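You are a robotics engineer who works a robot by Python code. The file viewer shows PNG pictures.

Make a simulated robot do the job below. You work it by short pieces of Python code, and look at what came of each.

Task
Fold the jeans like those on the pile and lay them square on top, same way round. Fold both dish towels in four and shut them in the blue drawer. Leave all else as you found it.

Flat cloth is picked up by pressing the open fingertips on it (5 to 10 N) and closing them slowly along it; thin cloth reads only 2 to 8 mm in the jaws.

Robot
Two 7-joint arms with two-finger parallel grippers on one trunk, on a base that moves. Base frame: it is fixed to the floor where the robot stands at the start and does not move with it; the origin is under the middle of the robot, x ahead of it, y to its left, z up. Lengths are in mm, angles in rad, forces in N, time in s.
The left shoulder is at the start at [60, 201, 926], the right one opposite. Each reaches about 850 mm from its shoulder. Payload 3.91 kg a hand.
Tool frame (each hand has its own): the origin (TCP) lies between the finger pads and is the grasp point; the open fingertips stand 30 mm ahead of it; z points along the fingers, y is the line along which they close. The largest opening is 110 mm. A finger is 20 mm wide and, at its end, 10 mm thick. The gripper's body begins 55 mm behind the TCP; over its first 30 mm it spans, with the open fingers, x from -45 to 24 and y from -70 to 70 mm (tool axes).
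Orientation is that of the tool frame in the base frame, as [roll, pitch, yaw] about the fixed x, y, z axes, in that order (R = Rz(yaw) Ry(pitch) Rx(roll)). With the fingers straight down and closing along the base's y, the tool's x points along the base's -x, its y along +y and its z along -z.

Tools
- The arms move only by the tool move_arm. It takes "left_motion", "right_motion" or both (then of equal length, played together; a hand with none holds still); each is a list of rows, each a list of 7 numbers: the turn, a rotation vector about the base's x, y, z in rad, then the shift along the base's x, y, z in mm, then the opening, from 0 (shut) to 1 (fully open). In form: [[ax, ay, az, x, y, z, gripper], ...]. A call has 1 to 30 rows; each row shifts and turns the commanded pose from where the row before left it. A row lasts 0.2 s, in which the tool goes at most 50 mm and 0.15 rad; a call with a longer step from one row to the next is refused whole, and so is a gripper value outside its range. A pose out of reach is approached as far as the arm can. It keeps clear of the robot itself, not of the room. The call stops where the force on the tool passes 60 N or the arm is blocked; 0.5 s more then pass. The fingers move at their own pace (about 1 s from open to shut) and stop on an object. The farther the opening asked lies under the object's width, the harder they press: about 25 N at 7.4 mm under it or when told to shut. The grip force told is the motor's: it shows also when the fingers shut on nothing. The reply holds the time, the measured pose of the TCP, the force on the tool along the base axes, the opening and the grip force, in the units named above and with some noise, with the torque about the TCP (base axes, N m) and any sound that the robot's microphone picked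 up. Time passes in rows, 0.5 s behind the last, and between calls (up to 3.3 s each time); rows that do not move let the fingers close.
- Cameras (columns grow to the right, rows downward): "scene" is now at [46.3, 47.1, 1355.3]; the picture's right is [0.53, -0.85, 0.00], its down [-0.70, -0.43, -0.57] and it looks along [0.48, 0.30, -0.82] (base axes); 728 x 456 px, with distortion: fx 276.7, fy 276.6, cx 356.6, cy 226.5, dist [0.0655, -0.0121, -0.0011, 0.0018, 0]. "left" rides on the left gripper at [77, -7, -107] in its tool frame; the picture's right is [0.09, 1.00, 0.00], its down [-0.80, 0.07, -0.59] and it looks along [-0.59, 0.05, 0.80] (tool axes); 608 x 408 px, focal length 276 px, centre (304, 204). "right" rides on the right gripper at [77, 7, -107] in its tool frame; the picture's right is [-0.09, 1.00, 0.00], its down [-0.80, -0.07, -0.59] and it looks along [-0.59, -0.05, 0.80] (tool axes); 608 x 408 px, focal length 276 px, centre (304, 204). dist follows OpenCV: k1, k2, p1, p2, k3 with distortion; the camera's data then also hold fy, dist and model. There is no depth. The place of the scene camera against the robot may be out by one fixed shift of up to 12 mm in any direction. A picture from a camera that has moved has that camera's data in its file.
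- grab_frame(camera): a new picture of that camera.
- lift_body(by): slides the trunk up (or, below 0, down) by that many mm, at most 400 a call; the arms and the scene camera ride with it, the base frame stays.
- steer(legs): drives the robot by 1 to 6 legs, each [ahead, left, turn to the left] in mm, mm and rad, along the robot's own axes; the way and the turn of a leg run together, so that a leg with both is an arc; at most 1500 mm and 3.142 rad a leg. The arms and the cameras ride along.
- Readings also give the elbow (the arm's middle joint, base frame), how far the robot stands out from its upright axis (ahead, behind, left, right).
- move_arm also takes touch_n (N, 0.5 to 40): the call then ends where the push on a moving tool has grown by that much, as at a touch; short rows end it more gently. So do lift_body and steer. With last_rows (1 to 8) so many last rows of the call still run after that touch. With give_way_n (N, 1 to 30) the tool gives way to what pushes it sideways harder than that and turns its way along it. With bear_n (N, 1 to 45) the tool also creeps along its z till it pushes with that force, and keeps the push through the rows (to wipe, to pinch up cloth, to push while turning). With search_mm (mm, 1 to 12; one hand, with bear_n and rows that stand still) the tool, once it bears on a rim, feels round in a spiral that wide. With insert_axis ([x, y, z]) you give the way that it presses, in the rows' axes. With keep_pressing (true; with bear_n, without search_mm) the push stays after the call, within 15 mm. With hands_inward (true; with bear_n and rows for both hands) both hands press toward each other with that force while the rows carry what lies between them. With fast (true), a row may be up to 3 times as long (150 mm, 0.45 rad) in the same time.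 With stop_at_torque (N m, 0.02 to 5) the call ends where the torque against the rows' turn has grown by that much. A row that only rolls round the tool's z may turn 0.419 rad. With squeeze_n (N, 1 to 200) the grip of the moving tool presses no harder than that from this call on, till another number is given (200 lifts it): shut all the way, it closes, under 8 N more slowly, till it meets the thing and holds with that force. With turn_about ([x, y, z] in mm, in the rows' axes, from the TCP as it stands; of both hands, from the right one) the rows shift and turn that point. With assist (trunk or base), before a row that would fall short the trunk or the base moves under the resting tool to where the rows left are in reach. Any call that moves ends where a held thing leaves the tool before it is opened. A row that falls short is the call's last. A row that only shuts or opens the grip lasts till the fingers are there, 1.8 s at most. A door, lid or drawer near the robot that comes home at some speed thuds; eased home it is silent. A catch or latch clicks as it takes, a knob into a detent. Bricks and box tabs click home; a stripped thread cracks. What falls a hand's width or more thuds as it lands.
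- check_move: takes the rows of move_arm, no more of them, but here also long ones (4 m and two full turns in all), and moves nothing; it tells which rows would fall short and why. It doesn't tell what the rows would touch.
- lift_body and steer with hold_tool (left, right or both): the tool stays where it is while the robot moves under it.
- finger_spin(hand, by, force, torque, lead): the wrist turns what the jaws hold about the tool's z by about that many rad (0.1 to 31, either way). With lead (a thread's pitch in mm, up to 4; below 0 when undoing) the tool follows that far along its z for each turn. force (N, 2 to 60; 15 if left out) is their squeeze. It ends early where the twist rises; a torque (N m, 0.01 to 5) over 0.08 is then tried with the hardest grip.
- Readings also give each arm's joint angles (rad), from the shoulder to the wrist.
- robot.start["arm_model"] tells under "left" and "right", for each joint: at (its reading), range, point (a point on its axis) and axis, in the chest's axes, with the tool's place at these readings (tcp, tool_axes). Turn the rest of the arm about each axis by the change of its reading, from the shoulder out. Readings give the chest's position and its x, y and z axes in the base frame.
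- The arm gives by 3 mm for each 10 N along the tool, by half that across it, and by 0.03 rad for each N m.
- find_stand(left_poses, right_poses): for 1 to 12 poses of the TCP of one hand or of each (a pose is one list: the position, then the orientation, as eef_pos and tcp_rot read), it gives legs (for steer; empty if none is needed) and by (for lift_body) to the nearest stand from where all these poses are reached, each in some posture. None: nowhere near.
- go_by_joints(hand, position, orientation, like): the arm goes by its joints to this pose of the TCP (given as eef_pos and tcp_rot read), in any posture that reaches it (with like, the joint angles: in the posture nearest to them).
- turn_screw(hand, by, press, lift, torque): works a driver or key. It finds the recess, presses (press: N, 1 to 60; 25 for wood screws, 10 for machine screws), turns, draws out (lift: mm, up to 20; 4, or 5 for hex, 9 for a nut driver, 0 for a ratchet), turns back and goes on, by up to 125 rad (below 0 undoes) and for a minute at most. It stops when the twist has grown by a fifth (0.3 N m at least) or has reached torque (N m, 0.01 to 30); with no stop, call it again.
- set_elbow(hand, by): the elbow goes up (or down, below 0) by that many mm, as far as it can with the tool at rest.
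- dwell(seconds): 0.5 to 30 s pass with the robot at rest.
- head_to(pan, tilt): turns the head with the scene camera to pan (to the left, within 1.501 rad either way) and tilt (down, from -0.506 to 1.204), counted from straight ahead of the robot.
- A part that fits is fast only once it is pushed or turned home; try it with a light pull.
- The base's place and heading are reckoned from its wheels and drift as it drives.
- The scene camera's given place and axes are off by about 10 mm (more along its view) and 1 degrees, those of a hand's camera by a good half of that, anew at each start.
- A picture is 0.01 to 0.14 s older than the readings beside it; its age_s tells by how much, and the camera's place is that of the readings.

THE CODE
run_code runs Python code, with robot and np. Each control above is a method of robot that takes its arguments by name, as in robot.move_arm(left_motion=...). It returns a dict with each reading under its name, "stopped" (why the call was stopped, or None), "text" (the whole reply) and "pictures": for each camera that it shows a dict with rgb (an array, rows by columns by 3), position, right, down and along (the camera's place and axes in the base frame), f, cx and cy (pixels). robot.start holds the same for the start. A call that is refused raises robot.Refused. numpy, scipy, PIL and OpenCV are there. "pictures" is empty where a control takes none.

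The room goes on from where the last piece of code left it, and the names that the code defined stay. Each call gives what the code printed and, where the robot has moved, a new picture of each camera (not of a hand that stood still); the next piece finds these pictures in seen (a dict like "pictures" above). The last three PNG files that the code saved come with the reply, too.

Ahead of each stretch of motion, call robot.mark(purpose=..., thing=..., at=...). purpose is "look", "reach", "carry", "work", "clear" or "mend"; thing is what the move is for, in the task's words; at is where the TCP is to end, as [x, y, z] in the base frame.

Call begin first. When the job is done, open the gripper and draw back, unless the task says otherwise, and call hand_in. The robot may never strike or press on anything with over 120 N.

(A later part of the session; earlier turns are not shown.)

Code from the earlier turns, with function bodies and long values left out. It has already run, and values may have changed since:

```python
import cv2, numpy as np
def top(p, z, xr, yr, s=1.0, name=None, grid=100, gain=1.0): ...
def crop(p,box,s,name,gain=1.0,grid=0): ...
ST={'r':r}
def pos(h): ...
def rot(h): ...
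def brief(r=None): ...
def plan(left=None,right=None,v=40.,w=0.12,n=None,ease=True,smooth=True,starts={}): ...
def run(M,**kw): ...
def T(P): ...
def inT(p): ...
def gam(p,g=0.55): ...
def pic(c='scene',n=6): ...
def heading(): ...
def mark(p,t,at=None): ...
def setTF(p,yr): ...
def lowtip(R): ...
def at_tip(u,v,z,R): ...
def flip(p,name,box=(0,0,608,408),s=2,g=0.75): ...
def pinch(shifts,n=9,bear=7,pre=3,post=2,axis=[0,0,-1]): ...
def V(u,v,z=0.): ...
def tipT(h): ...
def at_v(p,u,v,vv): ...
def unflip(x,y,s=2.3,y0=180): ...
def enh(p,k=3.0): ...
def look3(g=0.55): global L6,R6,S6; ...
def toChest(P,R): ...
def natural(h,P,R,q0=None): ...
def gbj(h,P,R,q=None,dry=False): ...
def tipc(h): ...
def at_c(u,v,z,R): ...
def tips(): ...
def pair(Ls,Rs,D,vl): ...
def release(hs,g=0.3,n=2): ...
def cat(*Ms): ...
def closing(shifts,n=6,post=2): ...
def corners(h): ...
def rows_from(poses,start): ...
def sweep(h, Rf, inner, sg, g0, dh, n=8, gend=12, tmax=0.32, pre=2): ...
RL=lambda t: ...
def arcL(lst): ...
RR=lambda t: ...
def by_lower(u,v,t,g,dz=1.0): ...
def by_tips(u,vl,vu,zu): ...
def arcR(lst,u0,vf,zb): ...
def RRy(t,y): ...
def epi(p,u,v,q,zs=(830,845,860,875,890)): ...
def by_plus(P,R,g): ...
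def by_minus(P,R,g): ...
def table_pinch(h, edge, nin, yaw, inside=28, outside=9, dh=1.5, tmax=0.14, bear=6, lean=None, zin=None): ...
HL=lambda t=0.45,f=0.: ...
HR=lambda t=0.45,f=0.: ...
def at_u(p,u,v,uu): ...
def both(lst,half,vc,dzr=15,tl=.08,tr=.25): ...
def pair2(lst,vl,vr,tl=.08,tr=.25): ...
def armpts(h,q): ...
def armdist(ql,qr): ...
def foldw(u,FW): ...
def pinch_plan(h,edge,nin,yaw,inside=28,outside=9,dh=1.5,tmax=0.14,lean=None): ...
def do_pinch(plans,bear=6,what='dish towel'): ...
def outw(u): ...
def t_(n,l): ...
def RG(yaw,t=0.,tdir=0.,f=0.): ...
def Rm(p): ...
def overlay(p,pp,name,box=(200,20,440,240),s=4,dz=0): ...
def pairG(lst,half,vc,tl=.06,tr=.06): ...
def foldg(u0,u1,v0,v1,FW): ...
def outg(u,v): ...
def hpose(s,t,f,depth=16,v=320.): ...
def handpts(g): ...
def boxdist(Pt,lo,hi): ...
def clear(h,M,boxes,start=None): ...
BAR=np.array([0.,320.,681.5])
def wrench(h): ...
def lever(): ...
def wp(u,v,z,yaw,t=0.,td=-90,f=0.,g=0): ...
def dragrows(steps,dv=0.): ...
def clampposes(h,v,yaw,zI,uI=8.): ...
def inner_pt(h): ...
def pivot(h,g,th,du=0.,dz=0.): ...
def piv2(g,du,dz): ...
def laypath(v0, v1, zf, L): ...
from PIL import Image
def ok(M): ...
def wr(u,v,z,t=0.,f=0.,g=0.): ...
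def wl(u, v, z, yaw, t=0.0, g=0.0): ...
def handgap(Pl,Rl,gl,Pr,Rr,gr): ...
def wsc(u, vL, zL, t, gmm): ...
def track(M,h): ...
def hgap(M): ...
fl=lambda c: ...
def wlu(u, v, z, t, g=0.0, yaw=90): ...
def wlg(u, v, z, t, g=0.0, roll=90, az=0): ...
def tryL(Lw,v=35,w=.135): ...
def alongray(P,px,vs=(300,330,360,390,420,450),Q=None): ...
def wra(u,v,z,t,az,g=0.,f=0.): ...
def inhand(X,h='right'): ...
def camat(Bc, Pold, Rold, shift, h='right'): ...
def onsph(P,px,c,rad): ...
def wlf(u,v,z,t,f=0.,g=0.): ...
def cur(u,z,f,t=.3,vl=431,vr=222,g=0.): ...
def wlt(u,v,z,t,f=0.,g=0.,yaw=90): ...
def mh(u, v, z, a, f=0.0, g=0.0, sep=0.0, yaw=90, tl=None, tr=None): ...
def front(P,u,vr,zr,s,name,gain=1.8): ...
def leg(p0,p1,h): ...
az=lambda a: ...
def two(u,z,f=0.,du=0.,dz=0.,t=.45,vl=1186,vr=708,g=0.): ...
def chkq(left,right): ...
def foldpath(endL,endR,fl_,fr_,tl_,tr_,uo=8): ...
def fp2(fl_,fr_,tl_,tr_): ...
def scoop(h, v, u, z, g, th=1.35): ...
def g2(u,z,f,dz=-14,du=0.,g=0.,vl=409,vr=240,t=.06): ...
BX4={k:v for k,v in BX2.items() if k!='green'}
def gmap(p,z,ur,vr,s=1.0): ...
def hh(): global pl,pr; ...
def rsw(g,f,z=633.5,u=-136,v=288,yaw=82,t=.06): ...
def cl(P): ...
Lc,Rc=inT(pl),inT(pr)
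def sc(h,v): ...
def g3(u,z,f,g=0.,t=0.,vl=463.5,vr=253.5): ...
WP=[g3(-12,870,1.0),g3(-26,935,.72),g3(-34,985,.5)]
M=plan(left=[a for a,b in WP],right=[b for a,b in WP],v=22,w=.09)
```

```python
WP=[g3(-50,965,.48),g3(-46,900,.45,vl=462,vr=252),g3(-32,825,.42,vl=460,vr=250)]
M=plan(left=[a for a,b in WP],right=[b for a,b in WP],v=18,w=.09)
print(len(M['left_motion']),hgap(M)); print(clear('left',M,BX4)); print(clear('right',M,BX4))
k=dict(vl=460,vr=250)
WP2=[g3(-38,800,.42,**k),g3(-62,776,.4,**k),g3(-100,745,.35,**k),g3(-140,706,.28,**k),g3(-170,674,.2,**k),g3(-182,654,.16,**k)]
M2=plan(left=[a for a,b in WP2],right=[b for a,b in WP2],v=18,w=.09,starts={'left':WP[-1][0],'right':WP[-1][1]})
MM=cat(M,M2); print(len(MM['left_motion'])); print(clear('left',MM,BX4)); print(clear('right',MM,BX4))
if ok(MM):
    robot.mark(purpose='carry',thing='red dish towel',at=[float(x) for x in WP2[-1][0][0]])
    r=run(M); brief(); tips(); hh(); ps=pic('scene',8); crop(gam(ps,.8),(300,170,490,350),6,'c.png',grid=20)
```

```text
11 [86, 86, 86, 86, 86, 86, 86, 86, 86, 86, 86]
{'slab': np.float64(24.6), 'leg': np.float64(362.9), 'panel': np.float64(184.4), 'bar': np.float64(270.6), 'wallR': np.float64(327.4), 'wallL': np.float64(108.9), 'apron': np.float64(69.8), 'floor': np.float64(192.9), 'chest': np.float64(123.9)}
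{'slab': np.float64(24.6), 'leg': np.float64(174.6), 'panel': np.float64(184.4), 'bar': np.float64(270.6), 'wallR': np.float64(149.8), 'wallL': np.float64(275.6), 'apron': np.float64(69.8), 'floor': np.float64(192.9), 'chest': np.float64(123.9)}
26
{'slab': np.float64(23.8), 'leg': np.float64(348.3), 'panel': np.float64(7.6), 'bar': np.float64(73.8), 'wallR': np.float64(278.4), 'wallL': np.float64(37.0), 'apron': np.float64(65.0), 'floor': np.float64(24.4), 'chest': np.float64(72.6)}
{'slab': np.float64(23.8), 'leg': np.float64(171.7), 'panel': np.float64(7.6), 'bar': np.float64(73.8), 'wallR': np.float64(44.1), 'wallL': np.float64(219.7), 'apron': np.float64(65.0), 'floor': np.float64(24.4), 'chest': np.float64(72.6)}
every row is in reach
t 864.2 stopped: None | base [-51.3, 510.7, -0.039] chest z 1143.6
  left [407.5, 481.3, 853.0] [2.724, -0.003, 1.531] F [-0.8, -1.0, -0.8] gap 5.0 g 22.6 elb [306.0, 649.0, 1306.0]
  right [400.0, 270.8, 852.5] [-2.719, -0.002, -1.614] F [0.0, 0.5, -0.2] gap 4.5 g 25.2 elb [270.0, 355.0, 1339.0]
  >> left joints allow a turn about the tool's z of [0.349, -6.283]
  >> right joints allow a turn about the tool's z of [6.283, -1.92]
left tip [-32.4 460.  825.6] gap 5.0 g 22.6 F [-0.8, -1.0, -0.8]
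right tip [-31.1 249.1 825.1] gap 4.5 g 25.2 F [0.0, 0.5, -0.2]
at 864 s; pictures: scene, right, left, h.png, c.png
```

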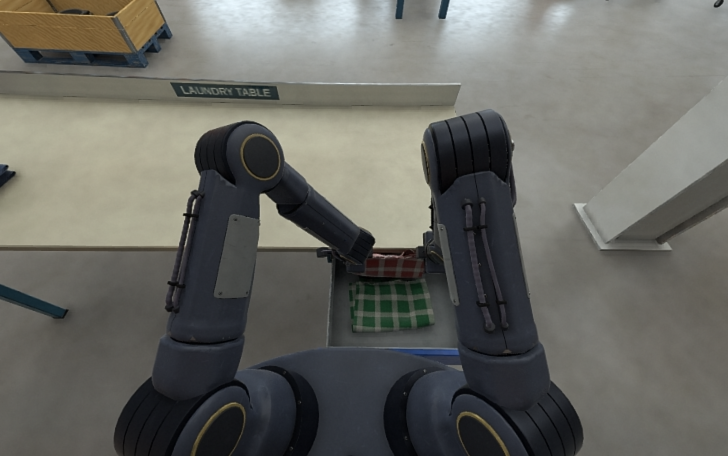

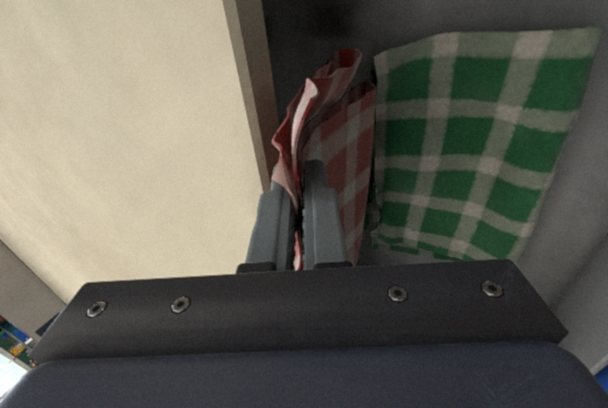

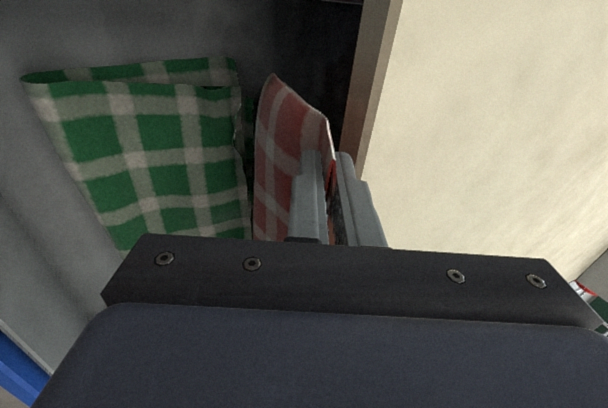

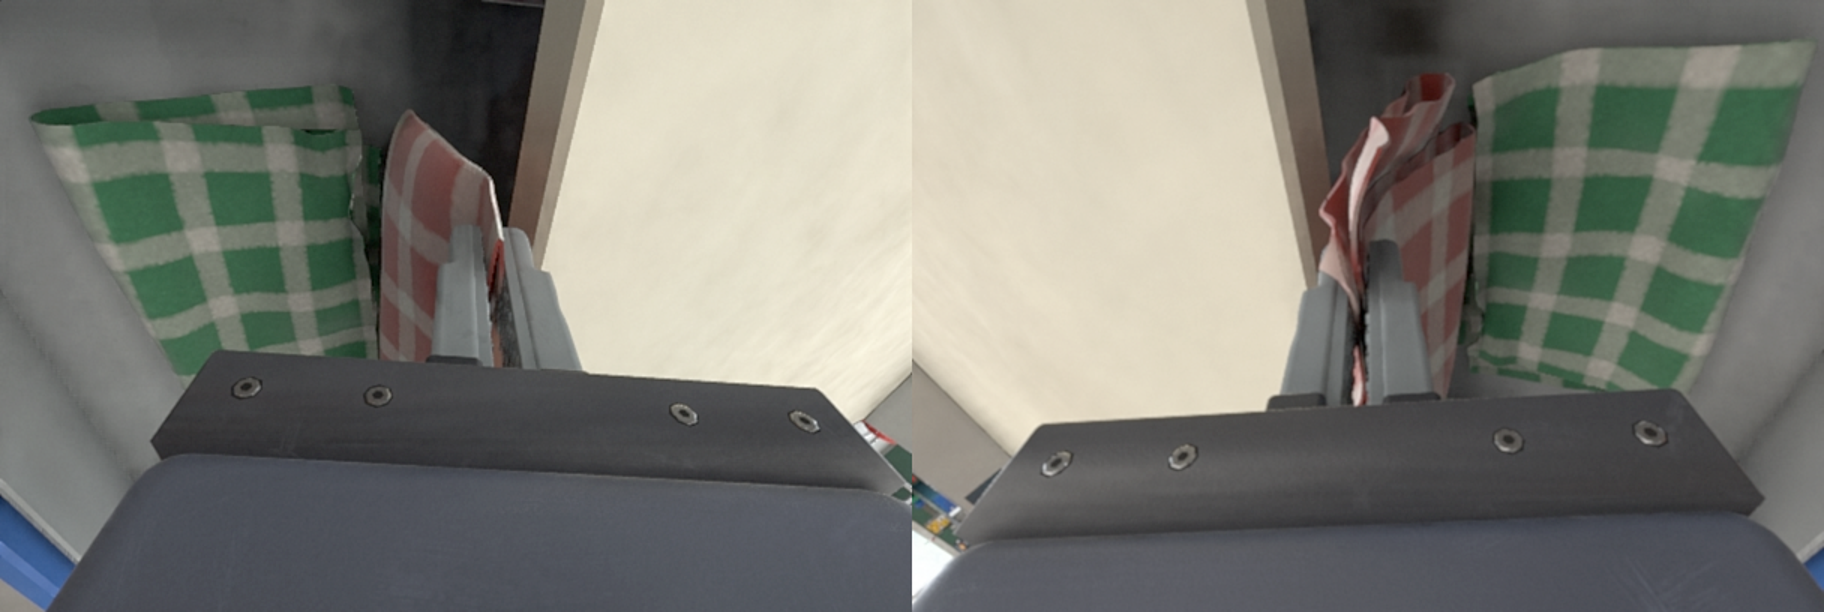

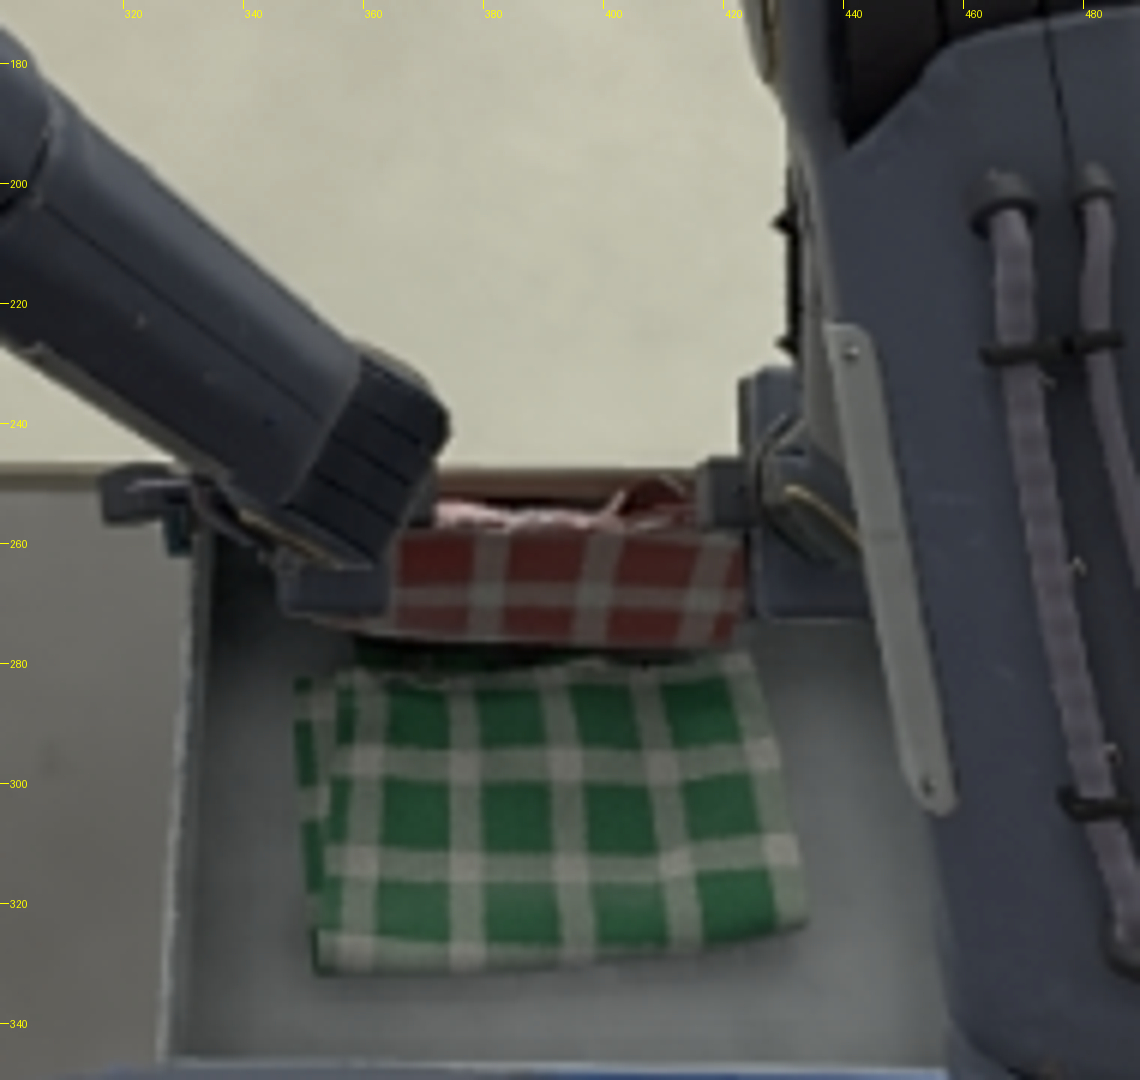

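```python
WP2=[g3(-36,800,.42,**k),g3(-60,777,.4,**k),g3(-100,746,.35,**k),g3(-140,708,.28,**k),g3(-168,677,.2,**k),g3(-181,657,.16,**k)]
M2=plan(left=[a for a,b in WP2],right=[b for a,b in WP2],v=18,w=.09)
print(clear('left',M2,BX4)['panel'])
if ok(M2):
    r=run(M2); brief(); tips(); hh(); ps=pic('scene',8); crop(gam(ps,.8),(320,240,470,360),7,'c.png',grid=20)
```

```text
8.6
every row is in reach
t 867.8 stopped: None | base [-51.3, 510.7, -0.039] chest z 1144.1
  left [266.6, 487.5, 687.1] [2.981, 0.002, 1.527] F [-0.5, -1.1, -0.2] gap 5.0 g 22.2 elb [340.0, 612.0, 1156.0]
  right [257.4, 277.9, 687.9] [-2.983, 0.0, -1.609] F [0.4, 0.5, 1.6] gap 4.5 g 25.0 elb [324.0, 396.0, 1163.0]
  >> left joints allow a turn about the tool's z of [1.047, -5.934]
  >> right joints allow a turn about the tool's z of [6.283, -0.698]
left tip [-180.9  460.2  657.5] gap 5.0 g 22.2 F [-0.5, -1.1, -0.2]
right tip [-181.5  250.4  658.3] gap 4.5 g 25.0 F [0.4, 0.5, 1.6]
at 868 s; pictures: scene, right, left, h.png, c.png
```

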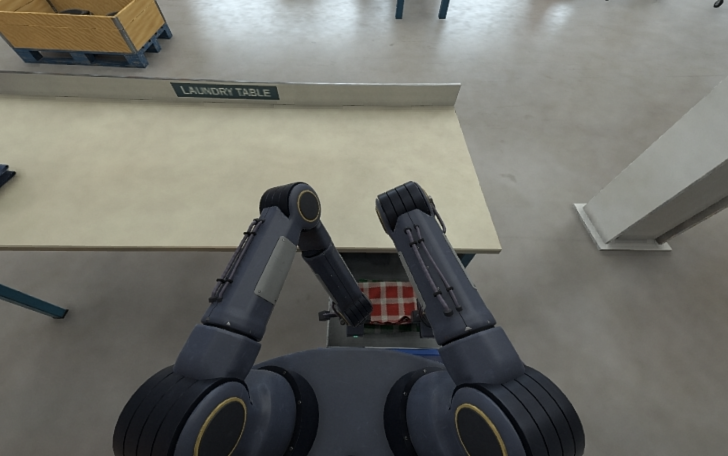

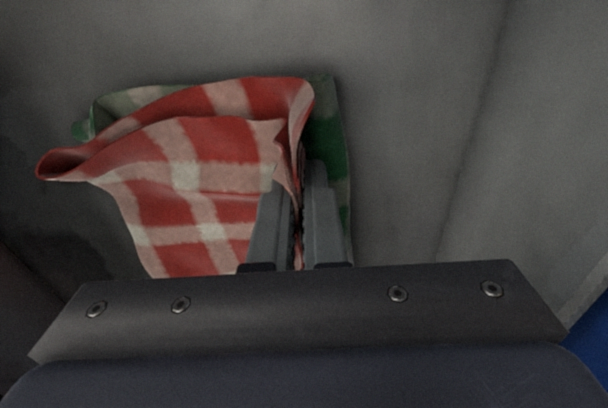

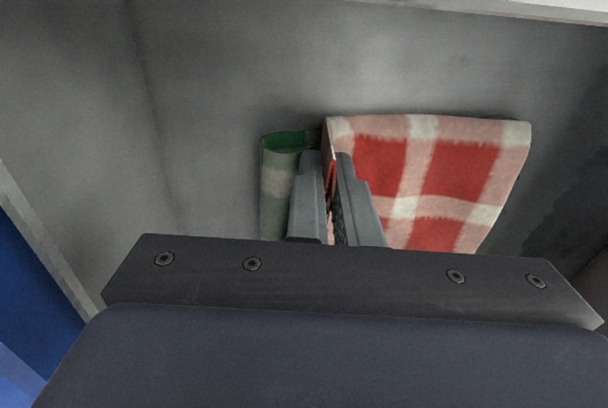

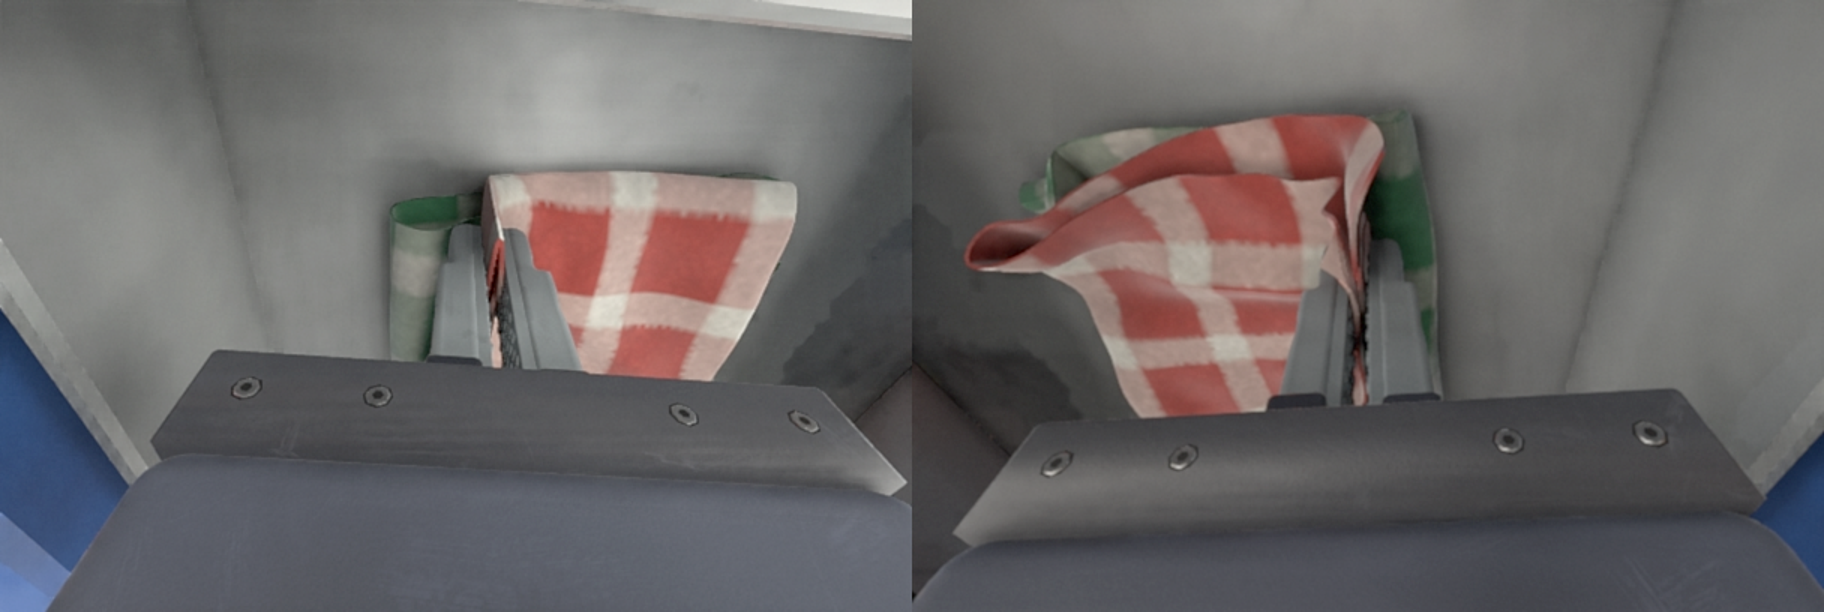

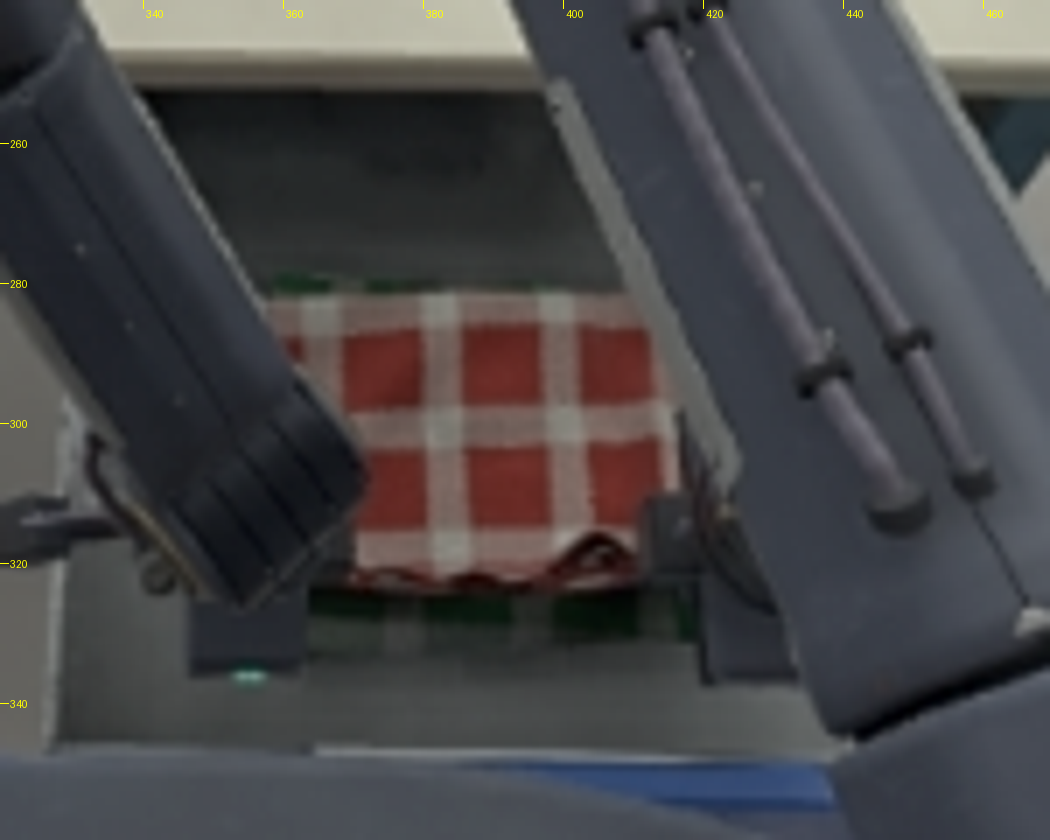

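```python
pr=pic('right',12)
crop(gam(pr,.55),(20,55,370,285),4.5,'b.png',grid=20)
top(inT(gam(pr,.6)),650,(-230,10),(170,350),4.5,'t.png',25)
```

```text
at 868 s; pictures: b.png, t.png
```

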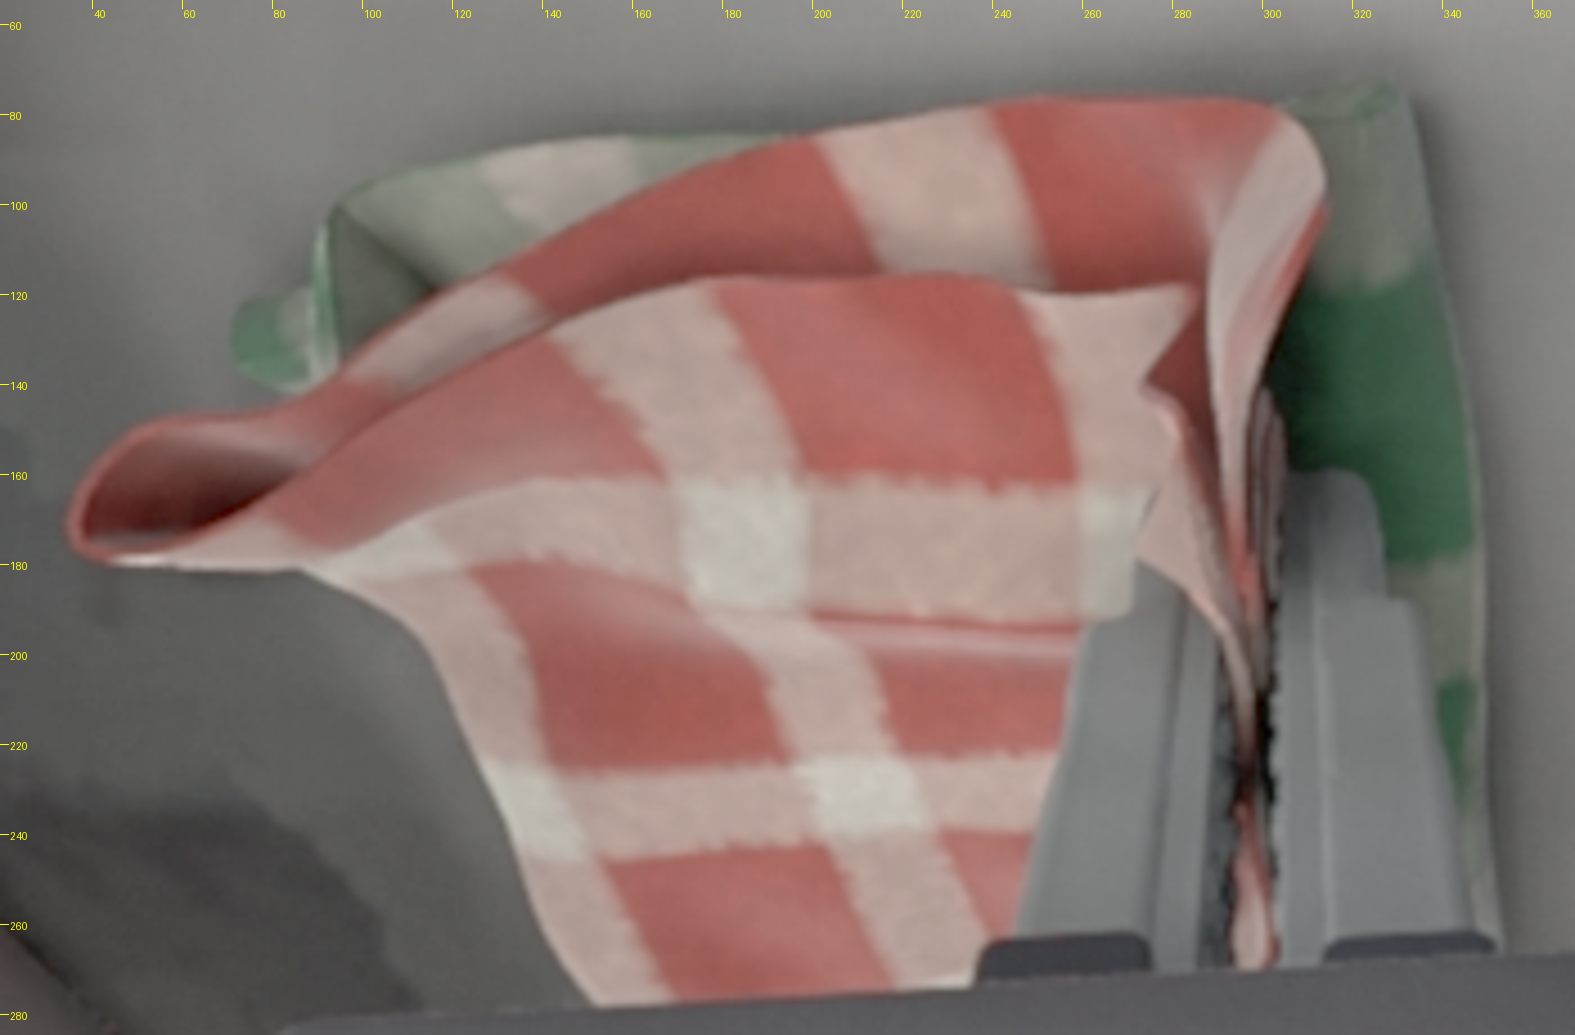

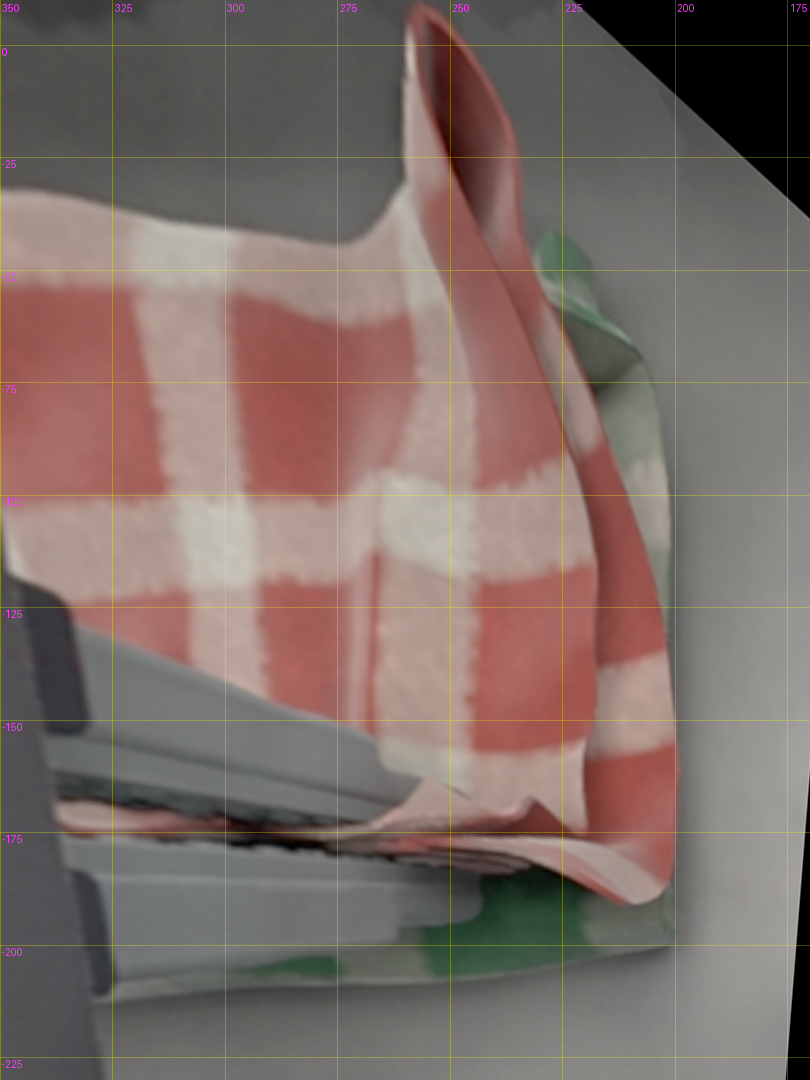

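```python
WP=[g3(-183,658,.14,g=.2,**k),g3(-186,662,.11,g=.38,**k),g3(-190,690,.08,g=.4,**k),g3(-182,735,.1,g=.4,**k)]
M={h+'_motion':rows_from([w[i] for w in WP[:2]],(pos(h),rot(h))) for i,h in enumerate(('left','right'))}
for h in M: M[h]+= [[0,0,0,0,0,0,.4]]
M=cat(M,plan(left=[a for a,b in WP[2:]],right=[b for a,b in WP[2:]],v=14,starts={'left':WP[1][0],'right':WP[1][1]}))
print(np.round(M['left_motion'],2)); print(clear('left',M,BX4)['panel'])
if ok(M):
    robot.mark(purpose='clear',thing='red dish towel',at=[float(x) for x in WP[-1][0][0]])
    r=run(M); brief(); tips(); hh(); ps=pic('scene',8); crop(gam(ps,.8),(320,240,470,360),7,'c.png',grid=20)
```

```text
[[ 0.   0.   0.  -1.5 -0.2  0.6  0.2]
 [ 0.   0.  -0.  -2.1  0.1  4.1  0.4]
 [ 0.   0.   0.   0.   0.   0.   0.4]
 [ 0.   0.  -0.  -1.3  0.1  6.7  0.4]
 [ 0.   0.   0.  -1.4  0.1 11.3  0.4]
 [ 0.   0.  -0.  -0.4  0.  13.3  0.4]
 [-0.  -0.   0.   0.9 -0.  13.3  0.4]
 [-0.  -0.  -0.   2.2 -0.1 13.2  0.4]
 [-0.  -0.   0.   2.5 -0.1  9.9  0.4]
 [-0.  -0.   0.   1.7 -0.1  5.3  0.4]]
8.6
every row is in reach
t 870.4 stopped: None | base [-51.3, 510.7, -0.039] chest z 1143.1
  left [267.2, 486.7, 764.4] [3.04, 0.0, 1.529] F [-0.8, -0.6, -0.8] gap 44.0 g 0.0 elb [330.0, 625.0, 1236.0]
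  right [258.2, 276.8, 763.9] [-3.049, 0.002, -1.609] F [-0.3, 0.0, 0.4] gap 43.8 g 0.0 elb [310.0, 364.0, 1260.0]
  >> left joints allow a turn about the tool's z of [3.491, -6.109]
  >> right joints allow a turn about the tool's z of [6.283, -1.222]
left tip [-182.   459.5  734.6] gap 44.0 g 0.0 F [-0.8, -0.6, -0.8]
right tip [-182.6  249.4  734. ] gap 43.8 g 0.0 F [-0.3, 0.0, 0.4]
at 870 s; pictures: scene, right, left, h.png, c.png
```

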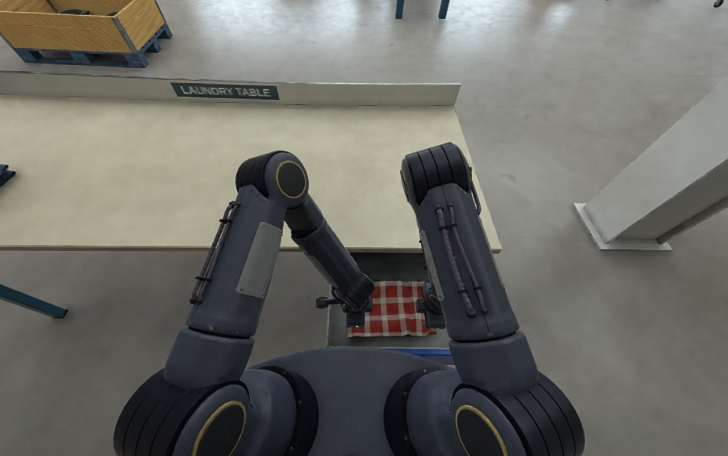

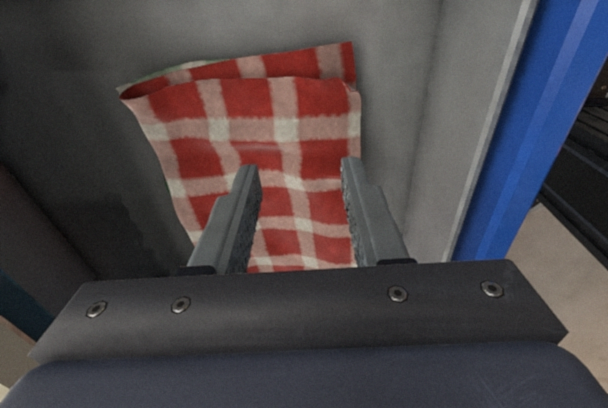

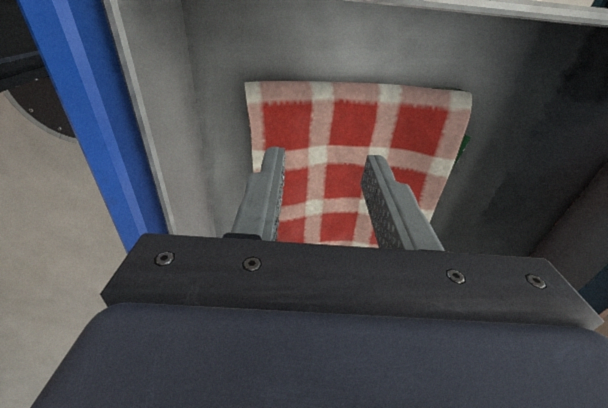

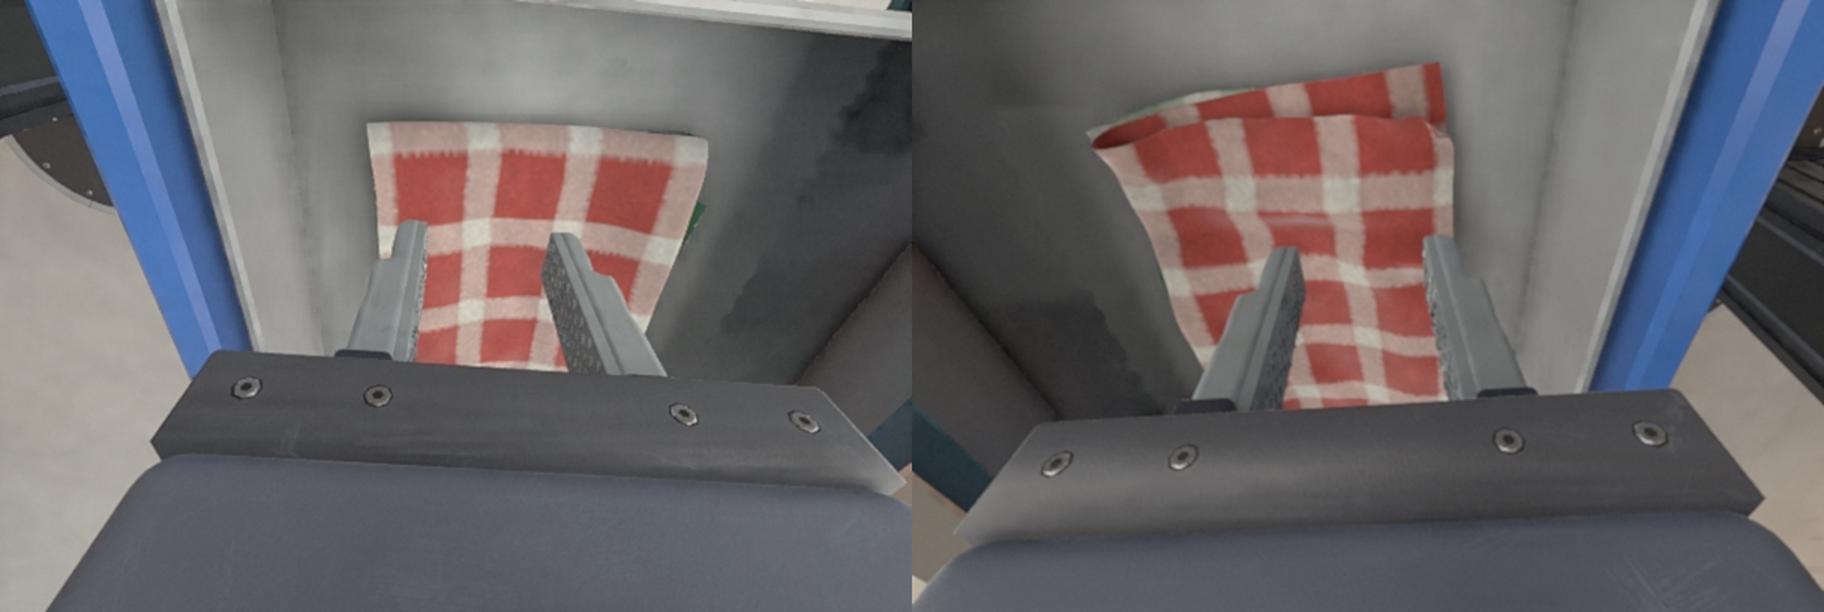

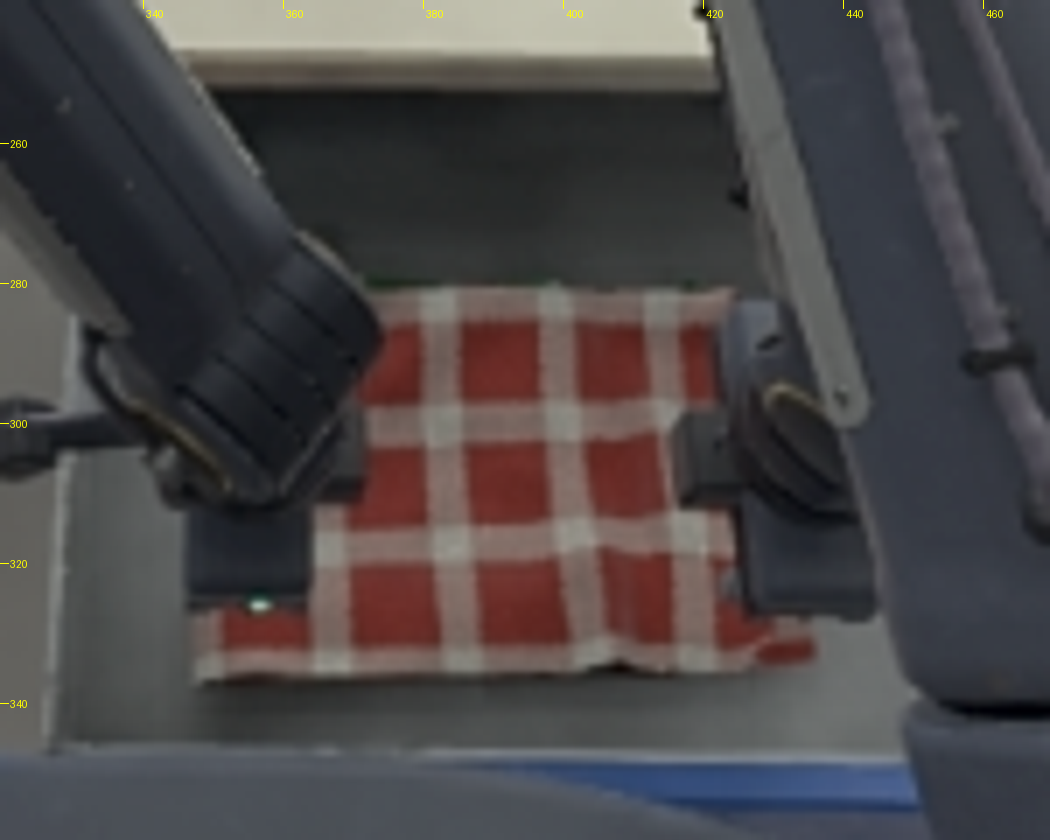

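```python
pr0=pr
pr=pic('right',12); pl=pic('left',12)
crop(gam(pr,.55),(100,25,380,275),4.5,'b.png',grid=20)
I1=top(inT(gam(pl,.6)),655,(-260,10),(330,520),3.5,None,25)
I2=top(inT(gam(pr,.6)),655,(-260,10),(170,360),3.5,None,25)
I=Image.new('RGB',(I1.width*2,I1.height)); I.paste(I1,(0,0)); I.paste(I2,(I1.width,0)); I.save('t.png')
```

```text
at 870 s; pictures: b.png, t.png
```

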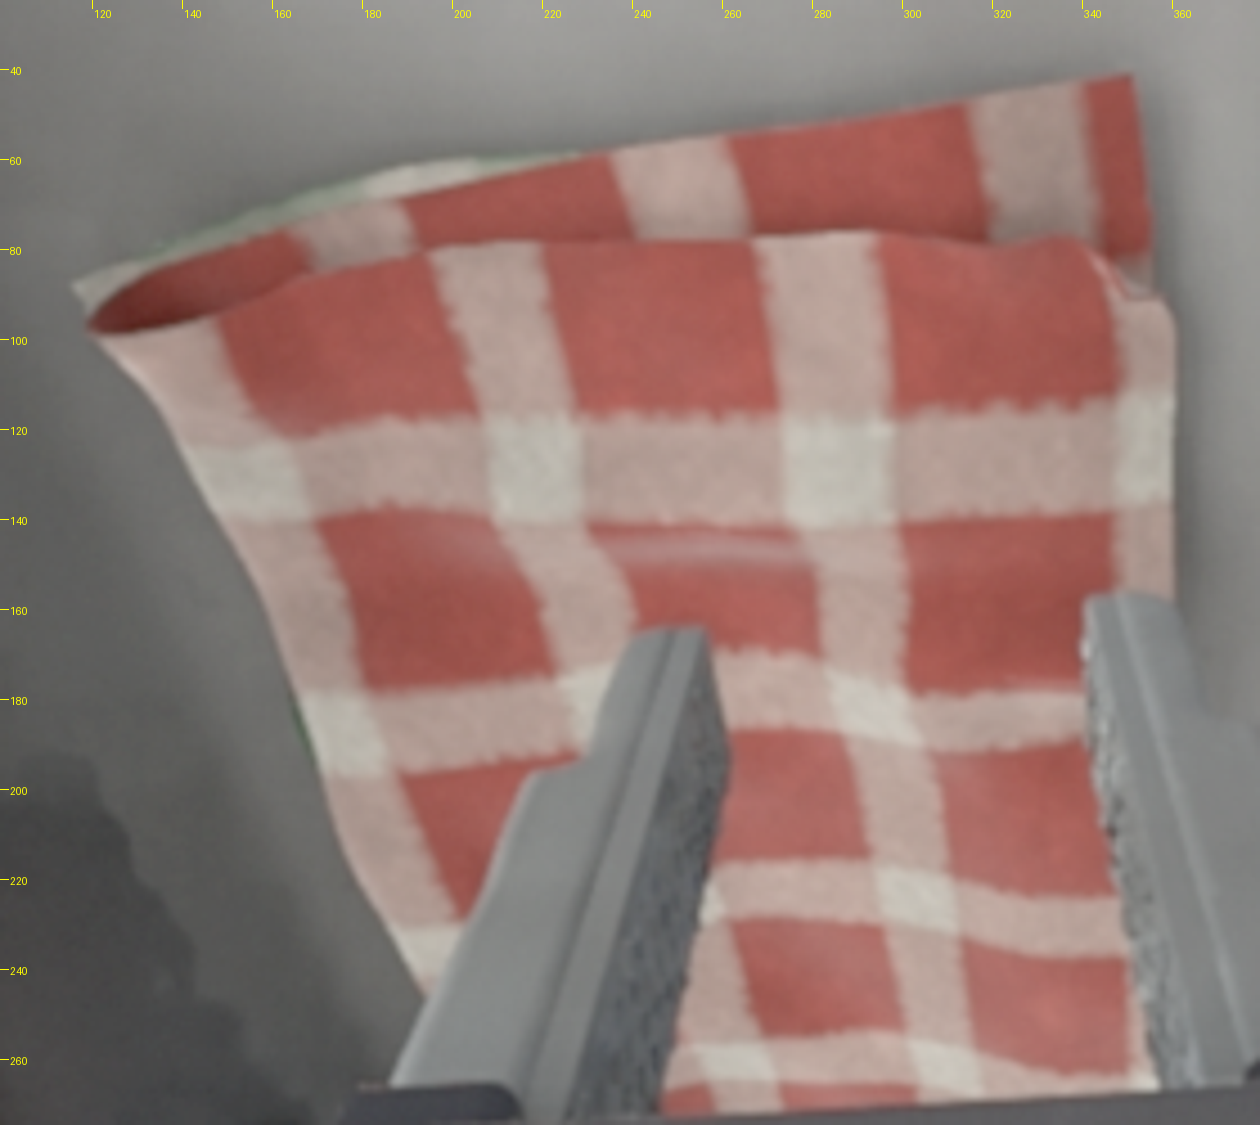

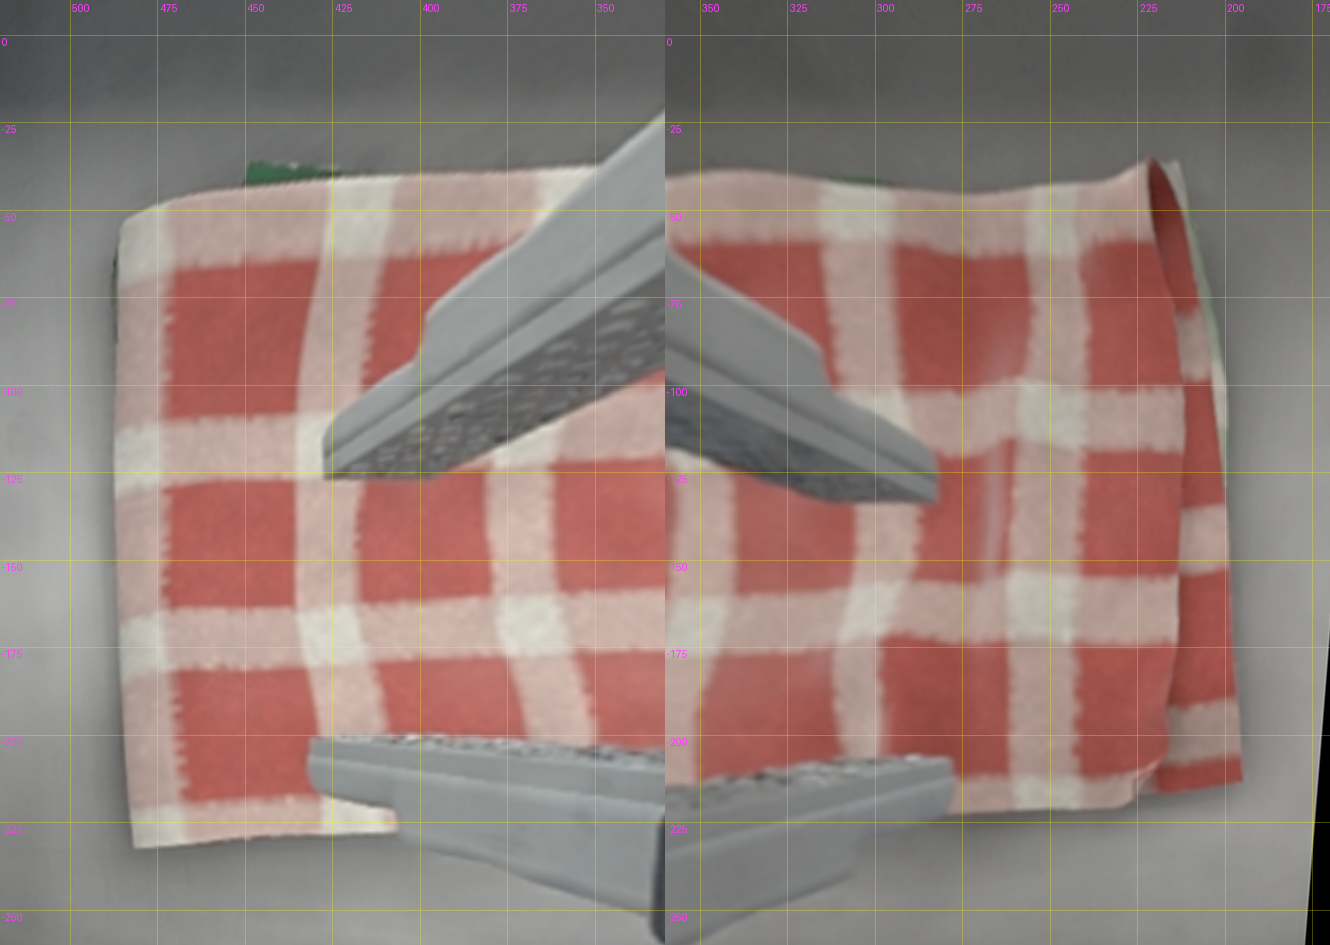

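```python
print(BAR)
pg=hpose(334,.3,1.03,depth=-45); gp=hpose(334,.3,1.03,depth=15)
print(T(pg[0]+30*pg[1].as_matrix()[:,2]),T(gp[0]+30*gp[1].as_matrix()[:,2]))
Rw=[wr(-195,215,805,.2,.14,.38),wr(-270,165,835,.42,.3,.34),wr(-362,225,745,.55,.7,.3),(*pg,.3)]
Lw=[wlf(-178,480,805,.04,.1,.5),wlf(-180,580,880,.06,.12,.75),wlf(-185,680,915,.08,.14,1.),wlf(-188,720,920,.08,.15,1.)]
M=plan(left=Lw,right=Rw,v=40,w=.12)
print(len(M['left_motion']),hgap(M)); print(clear('left',M,BX4)); print(clear('right',M,BX4)); ok(M)
```

```text
[  0.  320.  681.5]
[-370.9  306.7  703.6] [-321.7  324.4  674.1]
15 [102, 135, 174, 226, 286, 339, 371, 399, 426, 447, 453, 452, 444, 434, 428]
{'slab': np.float64(121.8), 'leg': np.float64(370.1), 'panel': np.float64(51.6), 'bar': np.float64(133.9), 'wallR': np.float64(308.4), 'wallL': np.float64(61.5), 'apron': np.float64(163.5), 'floor': np.float64(120.5), 'chest': np.float64(35.1)}
{'slab': np.float64(124.4), 'leg': np.float64(213.3), 'panel': np.float64(30.6), 'bar': np.float64(32.6), 'wallR': np.float64(95.6), 'wallL': np.float64(228.1), 'apron': np.float64(166.2), 'floor': np.float64(113.9), 'chest': np.float64(17.3)}
left hand would fall short: row 7, 8 (row 7: joint 7 at its end (1 is at the shoulder); short by 10.0 mm and 0.017 rad; another posture of the arm reaches the last pose; with assist the robot looks for a place from which the rows are in reach)
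at 870 s; pictures: scene
```

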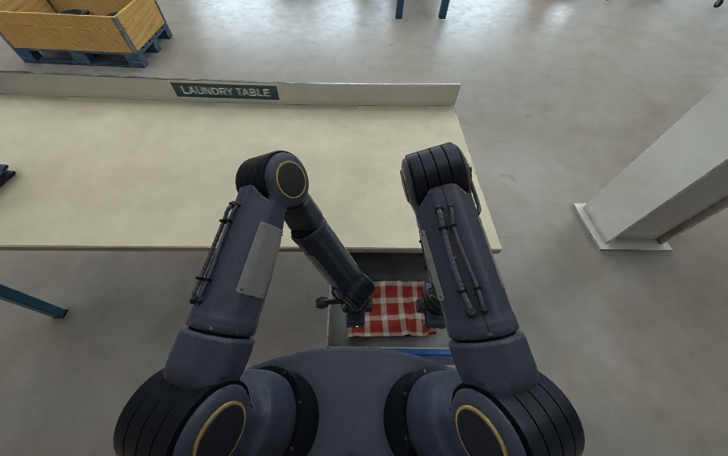

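```python
Lw=[wlf(-165,475,805,.04,.1,.5),wlf(-135,540,865,.08,.12,.75),wlf(-112,610,885,.1,.14,1.),wlf(-105,640,890,.1,.15,1.)]
Rw=[wr(-195,205,805,.2,.14,.38),wr(-262,152,840,.42,.28,.34),wr(-362,225,745,.55,.7,.3),(*pg,.3)]
M=plan(left=Lw,right=Rw,v=40,w=.12)
print(len(M['left_motion']),hgap(M)); print(clear('left',M,BX4)); print(clear('right',M,BX4))
if ok(M):
    robot.mark(purpose='reach',thing='blue drawer handle',at=[float(x) for x in gp[0]])
    r=run(M); brief(); tips(); hh(); ps=pic('scene',8); crop(gam(ps,.8),(320,240,500,375),6,'c.png',grid=20)
```

```text
15 [102, 133, 172, 226, 290, 333, 355, 373, 390, 404, 409, 407, 402, 397, 393]
{'slab': np.float64(87.4), 'leg': np.float64(368.1), 'panel': np.float64(53.1), 'bar': np.float64(133.9), 'wallR': np.float64(306.7), 'wallL': np.float64(62.1), 'apron': np.float64(132.1), 'floor': np.float64(119.0), 'chest': np.float64(52.8)}
{'slab': np.float64(123.7), 'leg': np.float64(211.7), 'panel': np.float64(29.5), 'bar': np.float64(32.6), 'wallR': np.float64(92.3), 'wallL': np.float64(228.1), 'apron': np.float64(165.2), 'floor': np.float64(113.9), 'chest': np.float64(15.2)}
left hand would fall short: row 6, 7, 8, 9, 10, 11, 12, 14 (row 6: joint 7 at its end (1 is at the shoulder); short by 23.0 mm and 0.017 rad; another posture of the arm reaches the last pose; with assist the robot looks for a place from which the rows are in reach)
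at 870 s; pictures: scene
```

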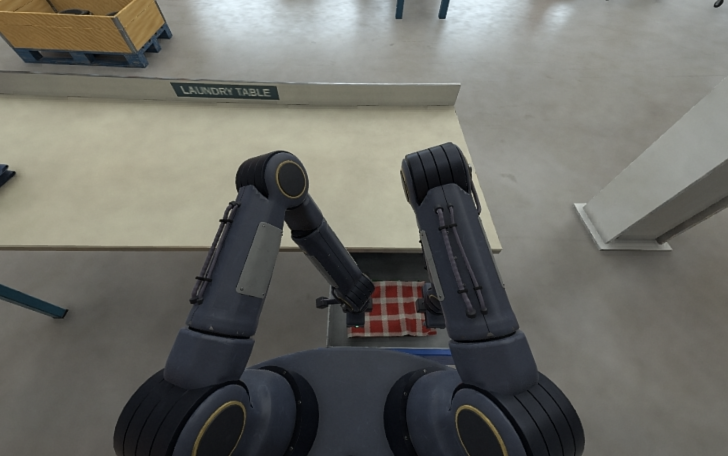

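```python
r=ST['r']; print({k_:np.round(v_,2) for k_,v_ in r.items() if 'joint' in k_})
print([j['range'] for j in robot.start['arm_model']['left']['joints']] if 'joints' in robot.start['arm_model']['left'] else robot.start['arm_model']['left'].keys())
for yaw in (-60,-120):
  for t in (0.,.1):
    Lw=[wp(-165,475,805,-90+(yaw+90)*.25,.02,-90,.1,.5),wp(-135,540,865,-90+(yaw+90)*.7,t*.7,-90,.1,.75),wp(-112,610,885,yaw,t,-90,.1,1.),wp(-105,640,890,yaw,t,-90,.1,1.)]
    M=plan(left=Lw,right=Rw,v=40,w=.12); print(yaw,t,end=' '); ok(M)
```

```text
{'left_joint angles': array([-0.3,  1.4,  0.2,  2. ,  1.3, -0.6, -2.5]), 'right_joint angles': array([-0.3,  1.3, -0.6,  2.2, -0.6, -0.4, -0.8]), "left joints allow a turn about the tool's z of": array([ 3.5, -6.1]), "right joints allow a turn about the tool's z of": array([ 6.3, -1.2])}
dict_keys(['at', 'range', 'point', 'axis', 'slides', 'tcp', 'tool_axes'])
-60 0.0 every row is in reach
-60 0.1 every row is in reach
-120 0.0 left hand would fall short: row 5, 6, 7, 8, 9, 10, 12 (row 5: joint 7 at its end (1 is at the shoulder); short by 38.0 mm and 0.105 rad; another posture of the arm reaches the last pose; with assist the robot looks for a place from which the rows are in reach)
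-120 0.1 left hand would fall short: row 5, 6, 7, 8, 9, 10 (row 5: joint 7 at its end (1 is at the shoulder); short by 39.0 mm and 0.105 rad; another posture of the arm reaches the last pose; with assist the robot looks for a place from which the rows are in reach)
at 870 s; pictures: scene
```

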